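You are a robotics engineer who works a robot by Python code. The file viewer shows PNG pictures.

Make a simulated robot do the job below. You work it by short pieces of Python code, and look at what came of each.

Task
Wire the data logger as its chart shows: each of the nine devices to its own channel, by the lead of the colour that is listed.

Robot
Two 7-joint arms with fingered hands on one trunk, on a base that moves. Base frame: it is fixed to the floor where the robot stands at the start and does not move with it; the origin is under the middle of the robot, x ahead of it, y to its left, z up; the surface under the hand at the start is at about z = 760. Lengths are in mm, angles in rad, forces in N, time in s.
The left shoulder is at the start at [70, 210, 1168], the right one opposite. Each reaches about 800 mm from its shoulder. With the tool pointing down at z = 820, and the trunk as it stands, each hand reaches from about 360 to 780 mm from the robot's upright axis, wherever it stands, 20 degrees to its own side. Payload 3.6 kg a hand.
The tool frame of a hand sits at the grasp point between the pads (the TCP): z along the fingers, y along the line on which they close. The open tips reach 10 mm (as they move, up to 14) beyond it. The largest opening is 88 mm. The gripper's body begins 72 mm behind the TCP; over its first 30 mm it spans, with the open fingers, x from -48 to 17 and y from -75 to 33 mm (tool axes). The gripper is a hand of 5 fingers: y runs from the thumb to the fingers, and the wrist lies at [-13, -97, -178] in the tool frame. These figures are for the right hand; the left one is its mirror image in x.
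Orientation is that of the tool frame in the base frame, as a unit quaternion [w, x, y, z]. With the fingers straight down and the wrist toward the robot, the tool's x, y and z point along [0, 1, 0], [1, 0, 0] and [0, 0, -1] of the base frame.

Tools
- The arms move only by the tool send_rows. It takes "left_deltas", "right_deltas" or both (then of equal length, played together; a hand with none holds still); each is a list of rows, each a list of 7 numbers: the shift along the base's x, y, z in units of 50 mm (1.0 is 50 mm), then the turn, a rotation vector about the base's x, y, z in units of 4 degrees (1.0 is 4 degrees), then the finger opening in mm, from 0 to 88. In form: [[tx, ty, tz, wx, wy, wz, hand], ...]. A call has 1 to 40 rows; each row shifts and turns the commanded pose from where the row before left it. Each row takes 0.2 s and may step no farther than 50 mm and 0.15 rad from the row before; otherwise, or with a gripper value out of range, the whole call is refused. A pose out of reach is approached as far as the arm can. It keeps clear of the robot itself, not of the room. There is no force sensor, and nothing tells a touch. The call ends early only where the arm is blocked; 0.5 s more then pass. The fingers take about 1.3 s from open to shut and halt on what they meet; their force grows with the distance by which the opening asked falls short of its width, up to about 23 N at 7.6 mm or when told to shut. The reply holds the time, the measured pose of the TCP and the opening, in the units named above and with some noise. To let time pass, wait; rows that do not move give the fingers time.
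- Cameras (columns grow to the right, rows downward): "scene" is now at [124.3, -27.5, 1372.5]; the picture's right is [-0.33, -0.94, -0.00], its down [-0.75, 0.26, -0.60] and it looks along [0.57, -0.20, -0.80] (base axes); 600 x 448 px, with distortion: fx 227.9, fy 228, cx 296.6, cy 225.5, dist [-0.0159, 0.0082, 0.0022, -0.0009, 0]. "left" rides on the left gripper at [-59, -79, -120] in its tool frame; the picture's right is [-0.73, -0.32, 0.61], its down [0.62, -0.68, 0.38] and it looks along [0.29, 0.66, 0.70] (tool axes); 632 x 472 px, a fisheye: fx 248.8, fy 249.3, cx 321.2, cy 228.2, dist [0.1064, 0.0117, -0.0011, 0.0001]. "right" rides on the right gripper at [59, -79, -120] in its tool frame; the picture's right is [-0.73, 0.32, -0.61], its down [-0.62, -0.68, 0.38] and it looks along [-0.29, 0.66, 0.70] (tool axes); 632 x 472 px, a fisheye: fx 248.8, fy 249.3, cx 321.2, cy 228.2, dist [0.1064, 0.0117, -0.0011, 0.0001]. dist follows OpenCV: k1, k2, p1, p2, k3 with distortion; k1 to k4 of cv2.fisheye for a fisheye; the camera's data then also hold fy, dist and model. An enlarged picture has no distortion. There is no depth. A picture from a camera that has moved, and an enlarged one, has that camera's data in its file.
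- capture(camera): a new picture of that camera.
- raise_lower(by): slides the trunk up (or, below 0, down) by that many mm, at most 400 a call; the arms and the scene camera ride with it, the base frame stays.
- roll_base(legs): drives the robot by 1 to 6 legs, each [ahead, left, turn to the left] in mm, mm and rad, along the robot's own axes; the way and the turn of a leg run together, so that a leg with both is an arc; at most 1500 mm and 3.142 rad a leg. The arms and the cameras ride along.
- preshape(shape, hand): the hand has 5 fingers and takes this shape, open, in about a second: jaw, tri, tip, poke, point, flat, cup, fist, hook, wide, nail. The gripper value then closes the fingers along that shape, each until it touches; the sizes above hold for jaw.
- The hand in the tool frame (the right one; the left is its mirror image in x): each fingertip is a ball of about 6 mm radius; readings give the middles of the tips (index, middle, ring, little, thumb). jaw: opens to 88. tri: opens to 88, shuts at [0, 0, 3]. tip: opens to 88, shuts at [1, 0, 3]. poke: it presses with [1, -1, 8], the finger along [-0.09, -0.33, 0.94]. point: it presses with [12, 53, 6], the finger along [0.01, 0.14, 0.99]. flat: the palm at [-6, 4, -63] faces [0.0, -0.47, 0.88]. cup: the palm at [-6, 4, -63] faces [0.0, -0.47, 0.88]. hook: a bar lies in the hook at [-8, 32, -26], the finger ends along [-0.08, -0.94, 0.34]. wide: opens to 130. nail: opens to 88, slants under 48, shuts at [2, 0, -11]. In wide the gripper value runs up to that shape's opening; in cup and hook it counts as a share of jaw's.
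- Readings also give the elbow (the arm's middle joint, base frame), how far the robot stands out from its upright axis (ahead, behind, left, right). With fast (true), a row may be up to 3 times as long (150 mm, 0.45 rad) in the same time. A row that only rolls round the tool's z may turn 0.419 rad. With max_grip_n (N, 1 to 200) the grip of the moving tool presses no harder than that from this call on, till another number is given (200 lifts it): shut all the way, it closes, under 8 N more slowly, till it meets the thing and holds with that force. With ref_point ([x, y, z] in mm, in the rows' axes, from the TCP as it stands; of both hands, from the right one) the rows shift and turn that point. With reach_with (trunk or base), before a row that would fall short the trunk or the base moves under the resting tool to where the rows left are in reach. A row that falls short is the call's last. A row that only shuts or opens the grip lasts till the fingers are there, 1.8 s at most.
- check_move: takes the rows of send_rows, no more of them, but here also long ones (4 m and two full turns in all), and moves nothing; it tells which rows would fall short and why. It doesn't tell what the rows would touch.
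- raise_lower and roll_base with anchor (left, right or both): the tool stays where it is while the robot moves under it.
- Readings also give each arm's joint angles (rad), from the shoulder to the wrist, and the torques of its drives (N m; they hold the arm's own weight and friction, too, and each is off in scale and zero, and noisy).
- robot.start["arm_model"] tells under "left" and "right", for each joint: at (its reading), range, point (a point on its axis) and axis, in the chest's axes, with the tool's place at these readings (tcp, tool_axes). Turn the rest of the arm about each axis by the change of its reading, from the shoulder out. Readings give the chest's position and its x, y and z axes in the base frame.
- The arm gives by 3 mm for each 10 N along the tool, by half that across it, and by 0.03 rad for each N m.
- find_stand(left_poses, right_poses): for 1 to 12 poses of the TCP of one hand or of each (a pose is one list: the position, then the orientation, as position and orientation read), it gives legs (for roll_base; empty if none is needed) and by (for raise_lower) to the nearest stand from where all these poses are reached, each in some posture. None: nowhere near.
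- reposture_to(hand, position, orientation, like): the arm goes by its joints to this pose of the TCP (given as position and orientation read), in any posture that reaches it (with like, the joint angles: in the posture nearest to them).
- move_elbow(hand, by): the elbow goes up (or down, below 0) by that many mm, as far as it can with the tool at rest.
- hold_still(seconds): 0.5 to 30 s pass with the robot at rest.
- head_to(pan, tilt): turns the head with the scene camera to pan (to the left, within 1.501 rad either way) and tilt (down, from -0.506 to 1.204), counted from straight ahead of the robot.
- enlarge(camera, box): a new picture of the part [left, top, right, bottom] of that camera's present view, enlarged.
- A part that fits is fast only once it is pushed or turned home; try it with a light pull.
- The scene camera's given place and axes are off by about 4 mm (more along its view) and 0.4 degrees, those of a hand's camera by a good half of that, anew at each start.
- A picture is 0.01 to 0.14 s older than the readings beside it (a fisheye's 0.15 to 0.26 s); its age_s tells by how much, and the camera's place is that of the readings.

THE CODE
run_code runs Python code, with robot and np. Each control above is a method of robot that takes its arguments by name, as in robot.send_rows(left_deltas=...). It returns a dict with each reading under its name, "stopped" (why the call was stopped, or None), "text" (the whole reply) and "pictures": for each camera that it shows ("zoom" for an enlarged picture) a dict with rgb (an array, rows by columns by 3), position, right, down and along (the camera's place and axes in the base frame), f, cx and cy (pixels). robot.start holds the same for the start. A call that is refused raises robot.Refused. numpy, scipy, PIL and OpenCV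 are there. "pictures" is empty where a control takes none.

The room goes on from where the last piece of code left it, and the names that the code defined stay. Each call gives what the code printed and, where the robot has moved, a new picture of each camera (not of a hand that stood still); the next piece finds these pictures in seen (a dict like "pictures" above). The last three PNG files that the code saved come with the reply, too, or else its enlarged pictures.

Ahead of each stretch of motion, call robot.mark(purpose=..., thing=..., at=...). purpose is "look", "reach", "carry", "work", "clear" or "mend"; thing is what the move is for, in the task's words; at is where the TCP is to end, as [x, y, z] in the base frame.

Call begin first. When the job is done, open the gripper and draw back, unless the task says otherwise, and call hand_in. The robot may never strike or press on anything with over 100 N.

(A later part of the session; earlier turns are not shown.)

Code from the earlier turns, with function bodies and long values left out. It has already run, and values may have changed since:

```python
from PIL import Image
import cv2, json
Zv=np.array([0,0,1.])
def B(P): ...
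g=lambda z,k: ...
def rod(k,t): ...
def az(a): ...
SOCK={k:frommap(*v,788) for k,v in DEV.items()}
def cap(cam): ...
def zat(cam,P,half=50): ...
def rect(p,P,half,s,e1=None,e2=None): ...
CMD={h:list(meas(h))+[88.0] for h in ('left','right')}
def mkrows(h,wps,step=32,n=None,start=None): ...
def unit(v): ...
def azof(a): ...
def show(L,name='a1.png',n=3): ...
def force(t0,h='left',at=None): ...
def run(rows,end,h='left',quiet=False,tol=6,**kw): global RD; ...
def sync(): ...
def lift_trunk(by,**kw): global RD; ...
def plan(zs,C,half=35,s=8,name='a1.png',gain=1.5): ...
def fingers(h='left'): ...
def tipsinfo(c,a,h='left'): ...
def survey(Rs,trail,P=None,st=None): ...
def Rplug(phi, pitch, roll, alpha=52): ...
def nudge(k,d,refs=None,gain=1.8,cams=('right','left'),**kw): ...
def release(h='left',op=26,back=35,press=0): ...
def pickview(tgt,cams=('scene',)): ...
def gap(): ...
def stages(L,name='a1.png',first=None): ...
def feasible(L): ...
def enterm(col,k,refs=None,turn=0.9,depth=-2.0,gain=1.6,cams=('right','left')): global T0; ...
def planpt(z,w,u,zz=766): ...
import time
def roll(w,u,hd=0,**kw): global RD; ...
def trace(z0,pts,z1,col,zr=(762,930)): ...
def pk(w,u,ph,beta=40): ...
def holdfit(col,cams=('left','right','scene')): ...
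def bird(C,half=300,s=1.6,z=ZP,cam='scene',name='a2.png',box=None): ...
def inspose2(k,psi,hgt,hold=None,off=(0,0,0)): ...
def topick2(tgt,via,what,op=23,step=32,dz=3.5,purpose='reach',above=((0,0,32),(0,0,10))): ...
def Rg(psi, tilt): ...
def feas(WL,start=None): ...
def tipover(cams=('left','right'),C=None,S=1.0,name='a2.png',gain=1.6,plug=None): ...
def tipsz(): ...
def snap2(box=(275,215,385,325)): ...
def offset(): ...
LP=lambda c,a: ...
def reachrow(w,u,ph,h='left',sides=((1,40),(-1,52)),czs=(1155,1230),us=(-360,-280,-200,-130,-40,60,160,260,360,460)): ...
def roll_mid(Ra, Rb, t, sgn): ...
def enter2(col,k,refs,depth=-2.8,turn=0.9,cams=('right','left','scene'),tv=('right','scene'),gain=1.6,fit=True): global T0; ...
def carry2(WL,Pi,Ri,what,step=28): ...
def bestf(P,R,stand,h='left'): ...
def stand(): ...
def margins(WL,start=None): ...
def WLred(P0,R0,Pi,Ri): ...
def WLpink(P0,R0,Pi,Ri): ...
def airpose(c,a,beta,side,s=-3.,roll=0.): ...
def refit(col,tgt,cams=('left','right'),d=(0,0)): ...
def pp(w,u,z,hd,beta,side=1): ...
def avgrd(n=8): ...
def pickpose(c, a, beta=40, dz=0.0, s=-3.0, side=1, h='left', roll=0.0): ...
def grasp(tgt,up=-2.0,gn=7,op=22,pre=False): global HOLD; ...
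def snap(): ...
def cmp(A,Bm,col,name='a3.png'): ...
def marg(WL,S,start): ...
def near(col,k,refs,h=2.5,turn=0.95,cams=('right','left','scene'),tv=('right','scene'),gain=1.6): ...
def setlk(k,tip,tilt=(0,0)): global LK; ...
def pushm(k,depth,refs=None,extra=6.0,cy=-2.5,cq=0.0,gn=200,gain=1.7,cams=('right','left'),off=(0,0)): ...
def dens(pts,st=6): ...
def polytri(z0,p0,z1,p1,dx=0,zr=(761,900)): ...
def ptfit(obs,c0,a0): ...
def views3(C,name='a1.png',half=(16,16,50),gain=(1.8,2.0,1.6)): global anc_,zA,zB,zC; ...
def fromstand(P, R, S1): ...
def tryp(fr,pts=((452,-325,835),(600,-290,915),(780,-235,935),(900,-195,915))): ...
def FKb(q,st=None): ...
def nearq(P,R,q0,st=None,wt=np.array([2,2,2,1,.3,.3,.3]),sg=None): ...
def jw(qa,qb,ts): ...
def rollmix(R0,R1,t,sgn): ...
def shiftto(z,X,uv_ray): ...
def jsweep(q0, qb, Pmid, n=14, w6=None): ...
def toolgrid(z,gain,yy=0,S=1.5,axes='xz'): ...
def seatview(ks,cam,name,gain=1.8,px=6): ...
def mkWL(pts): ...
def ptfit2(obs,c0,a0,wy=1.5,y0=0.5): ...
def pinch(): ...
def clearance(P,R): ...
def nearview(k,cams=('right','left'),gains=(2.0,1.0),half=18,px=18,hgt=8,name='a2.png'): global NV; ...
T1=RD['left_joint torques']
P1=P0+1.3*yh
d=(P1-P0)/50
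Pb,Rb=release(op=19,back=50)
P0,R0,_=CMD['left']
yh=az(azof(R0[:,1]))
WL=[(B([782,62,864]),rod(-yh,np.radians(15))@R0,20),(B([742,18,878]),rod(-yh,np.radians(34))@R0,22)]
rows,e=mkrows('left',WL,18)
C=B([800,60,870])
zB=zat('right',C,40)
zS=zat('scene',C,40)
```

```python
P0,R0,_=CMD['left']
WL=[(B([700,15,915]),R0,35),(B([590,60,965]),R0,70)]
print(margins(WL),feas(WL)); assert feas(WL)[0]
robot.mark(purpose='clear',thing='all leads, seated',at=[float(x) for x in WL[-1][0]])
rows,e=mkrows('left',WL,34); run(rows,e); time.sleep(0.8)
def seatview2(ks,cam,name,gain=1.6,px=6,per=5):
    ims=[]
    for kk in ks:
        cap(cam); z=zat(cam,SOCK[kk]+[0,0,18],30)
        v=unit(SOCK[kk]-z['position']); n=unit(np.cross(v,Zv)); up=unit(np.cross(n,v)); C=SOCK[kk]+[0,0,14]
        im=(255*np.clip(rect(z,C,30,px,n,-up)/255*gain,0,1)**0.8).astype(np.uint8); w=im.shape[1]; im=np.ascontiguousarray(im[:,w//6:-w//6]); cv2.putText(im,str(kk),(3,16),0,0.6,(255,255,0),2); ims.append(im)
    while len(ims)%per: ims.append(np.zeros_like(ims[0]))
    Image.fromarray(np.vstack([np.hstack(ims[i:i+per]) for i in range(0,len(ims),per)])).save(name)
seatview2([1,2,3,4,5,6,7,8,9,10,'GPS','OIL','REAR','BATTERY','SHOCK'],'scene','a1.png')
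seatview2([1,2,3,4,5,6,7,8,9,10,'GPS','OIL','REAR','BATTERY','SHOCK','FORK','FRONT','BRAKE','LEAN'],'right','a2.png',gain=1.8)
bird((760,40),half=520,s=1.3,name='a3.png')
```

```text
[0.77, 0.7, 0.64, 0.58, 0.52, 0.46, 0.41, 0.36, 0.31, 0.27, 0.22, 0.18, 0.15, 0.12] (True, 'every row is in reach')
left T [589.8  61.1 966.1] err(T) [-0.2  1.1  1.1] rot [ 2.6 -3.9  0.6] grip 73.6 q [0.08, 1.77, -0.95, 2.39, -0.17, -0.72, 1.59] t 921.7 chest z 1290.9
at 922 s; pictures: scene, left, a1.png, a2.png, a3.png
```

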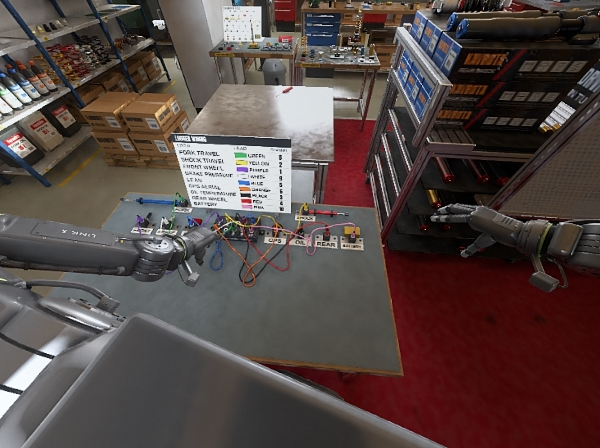

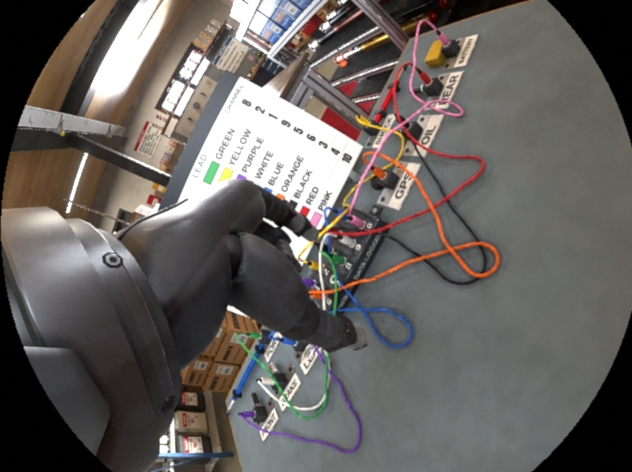

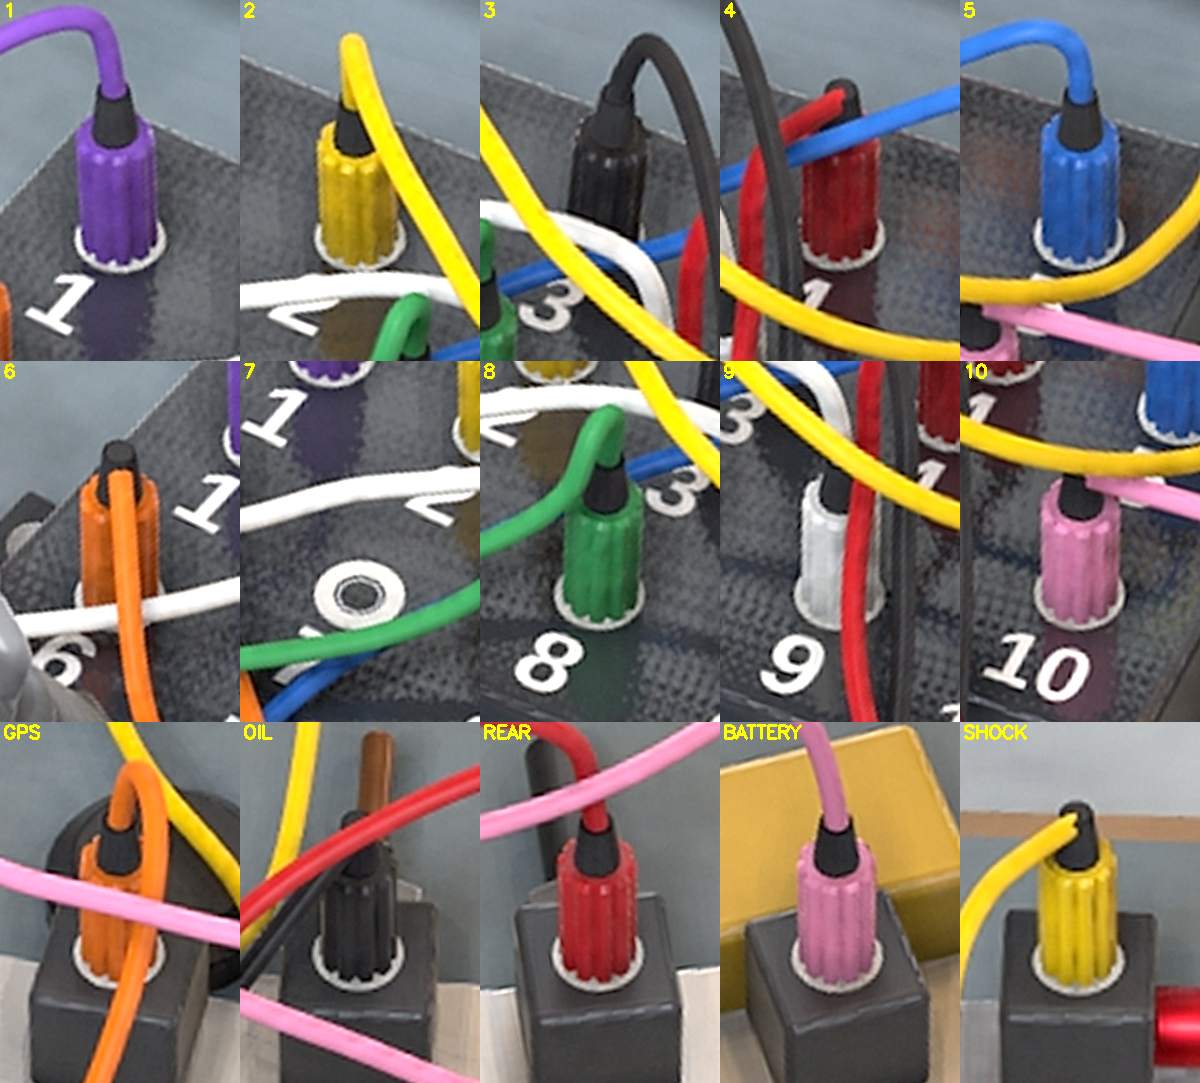

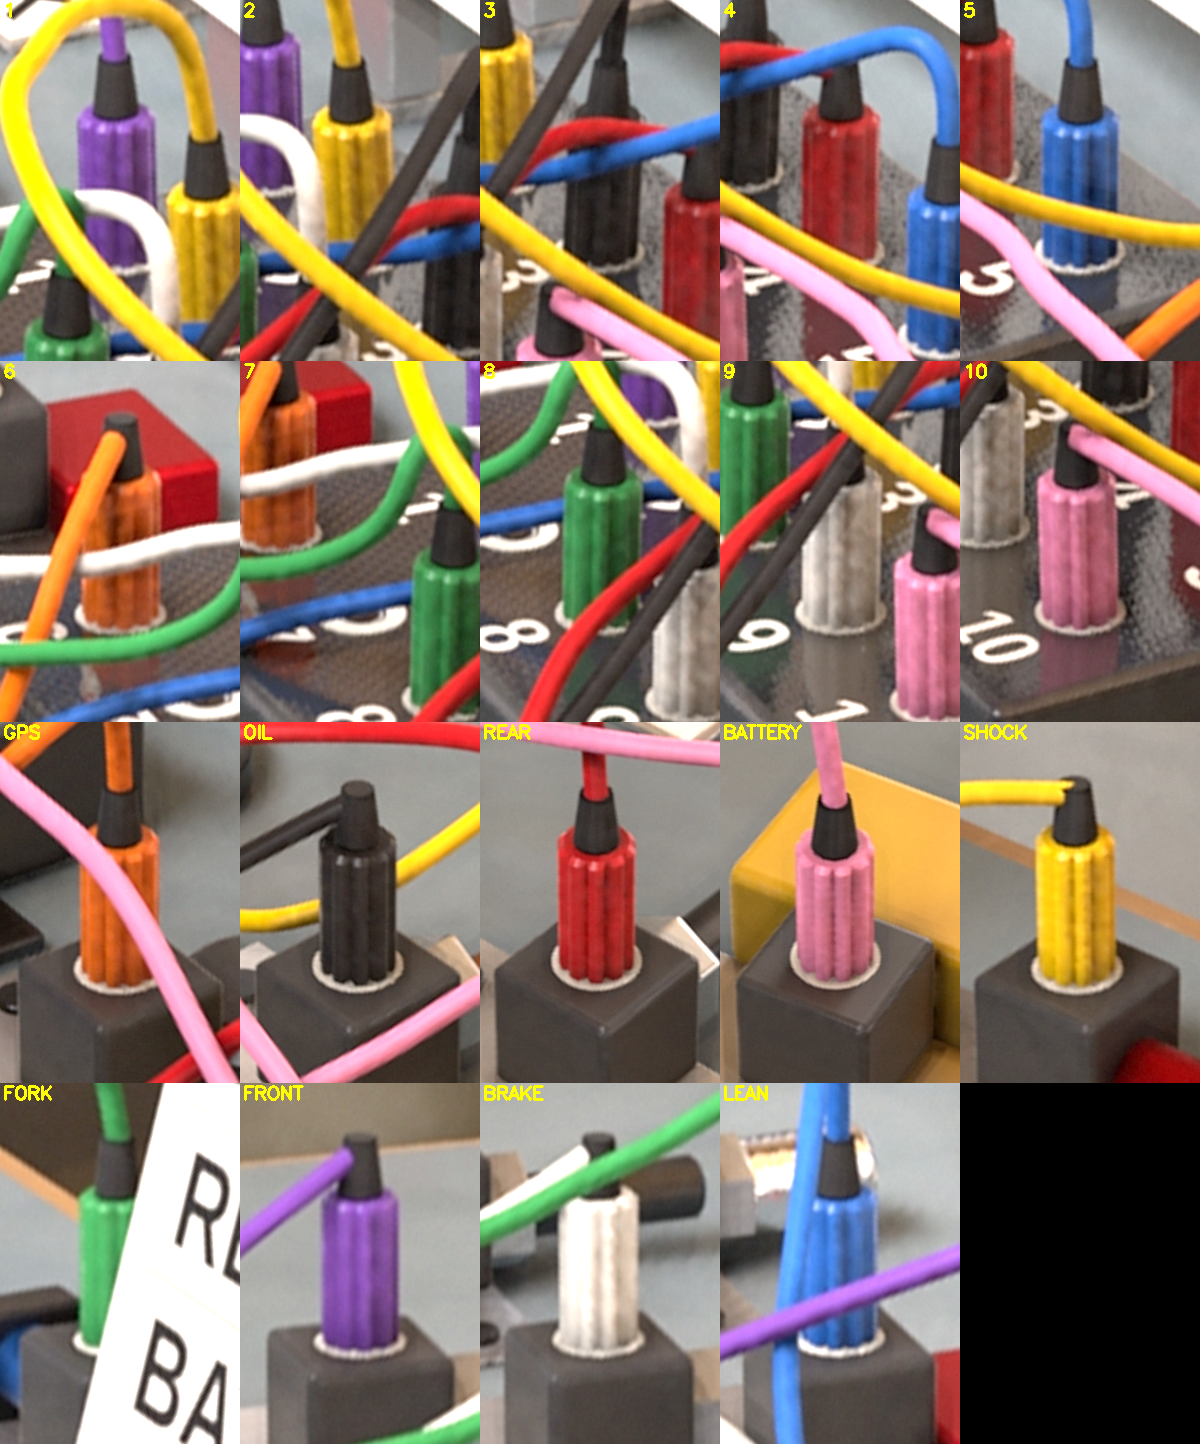

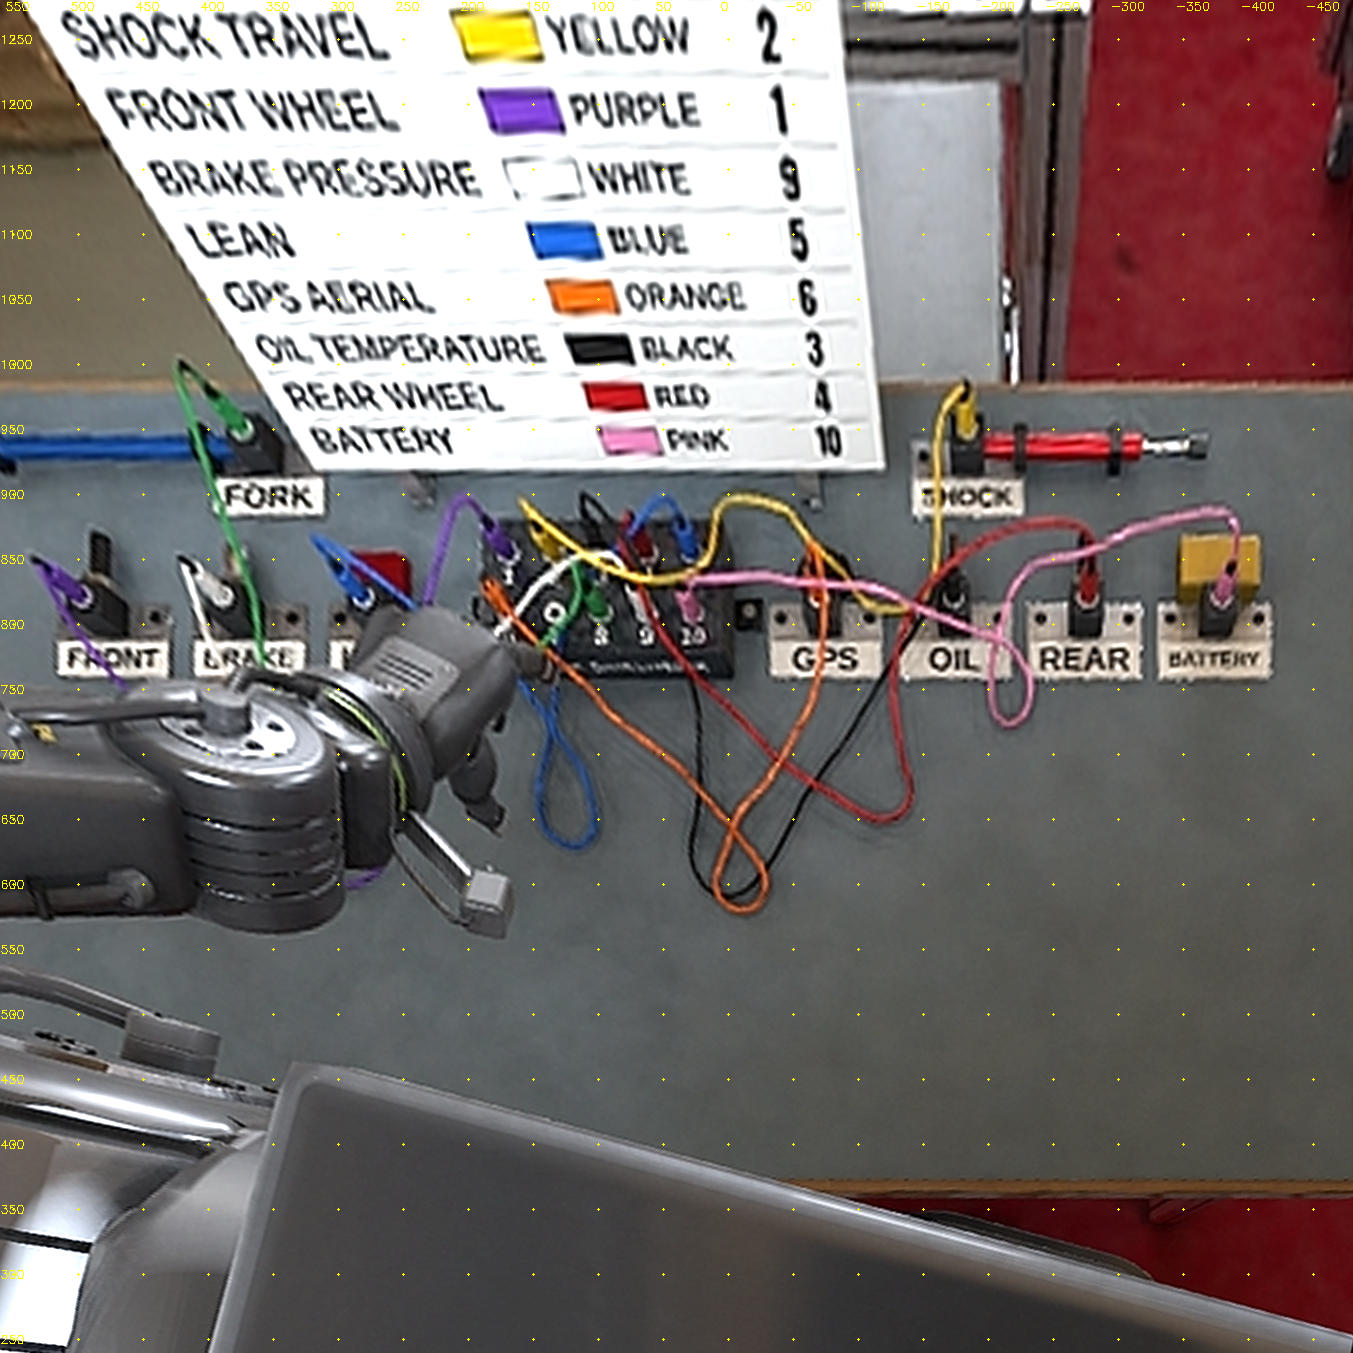

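Request:
hand_in()

```text
Handed in.
```

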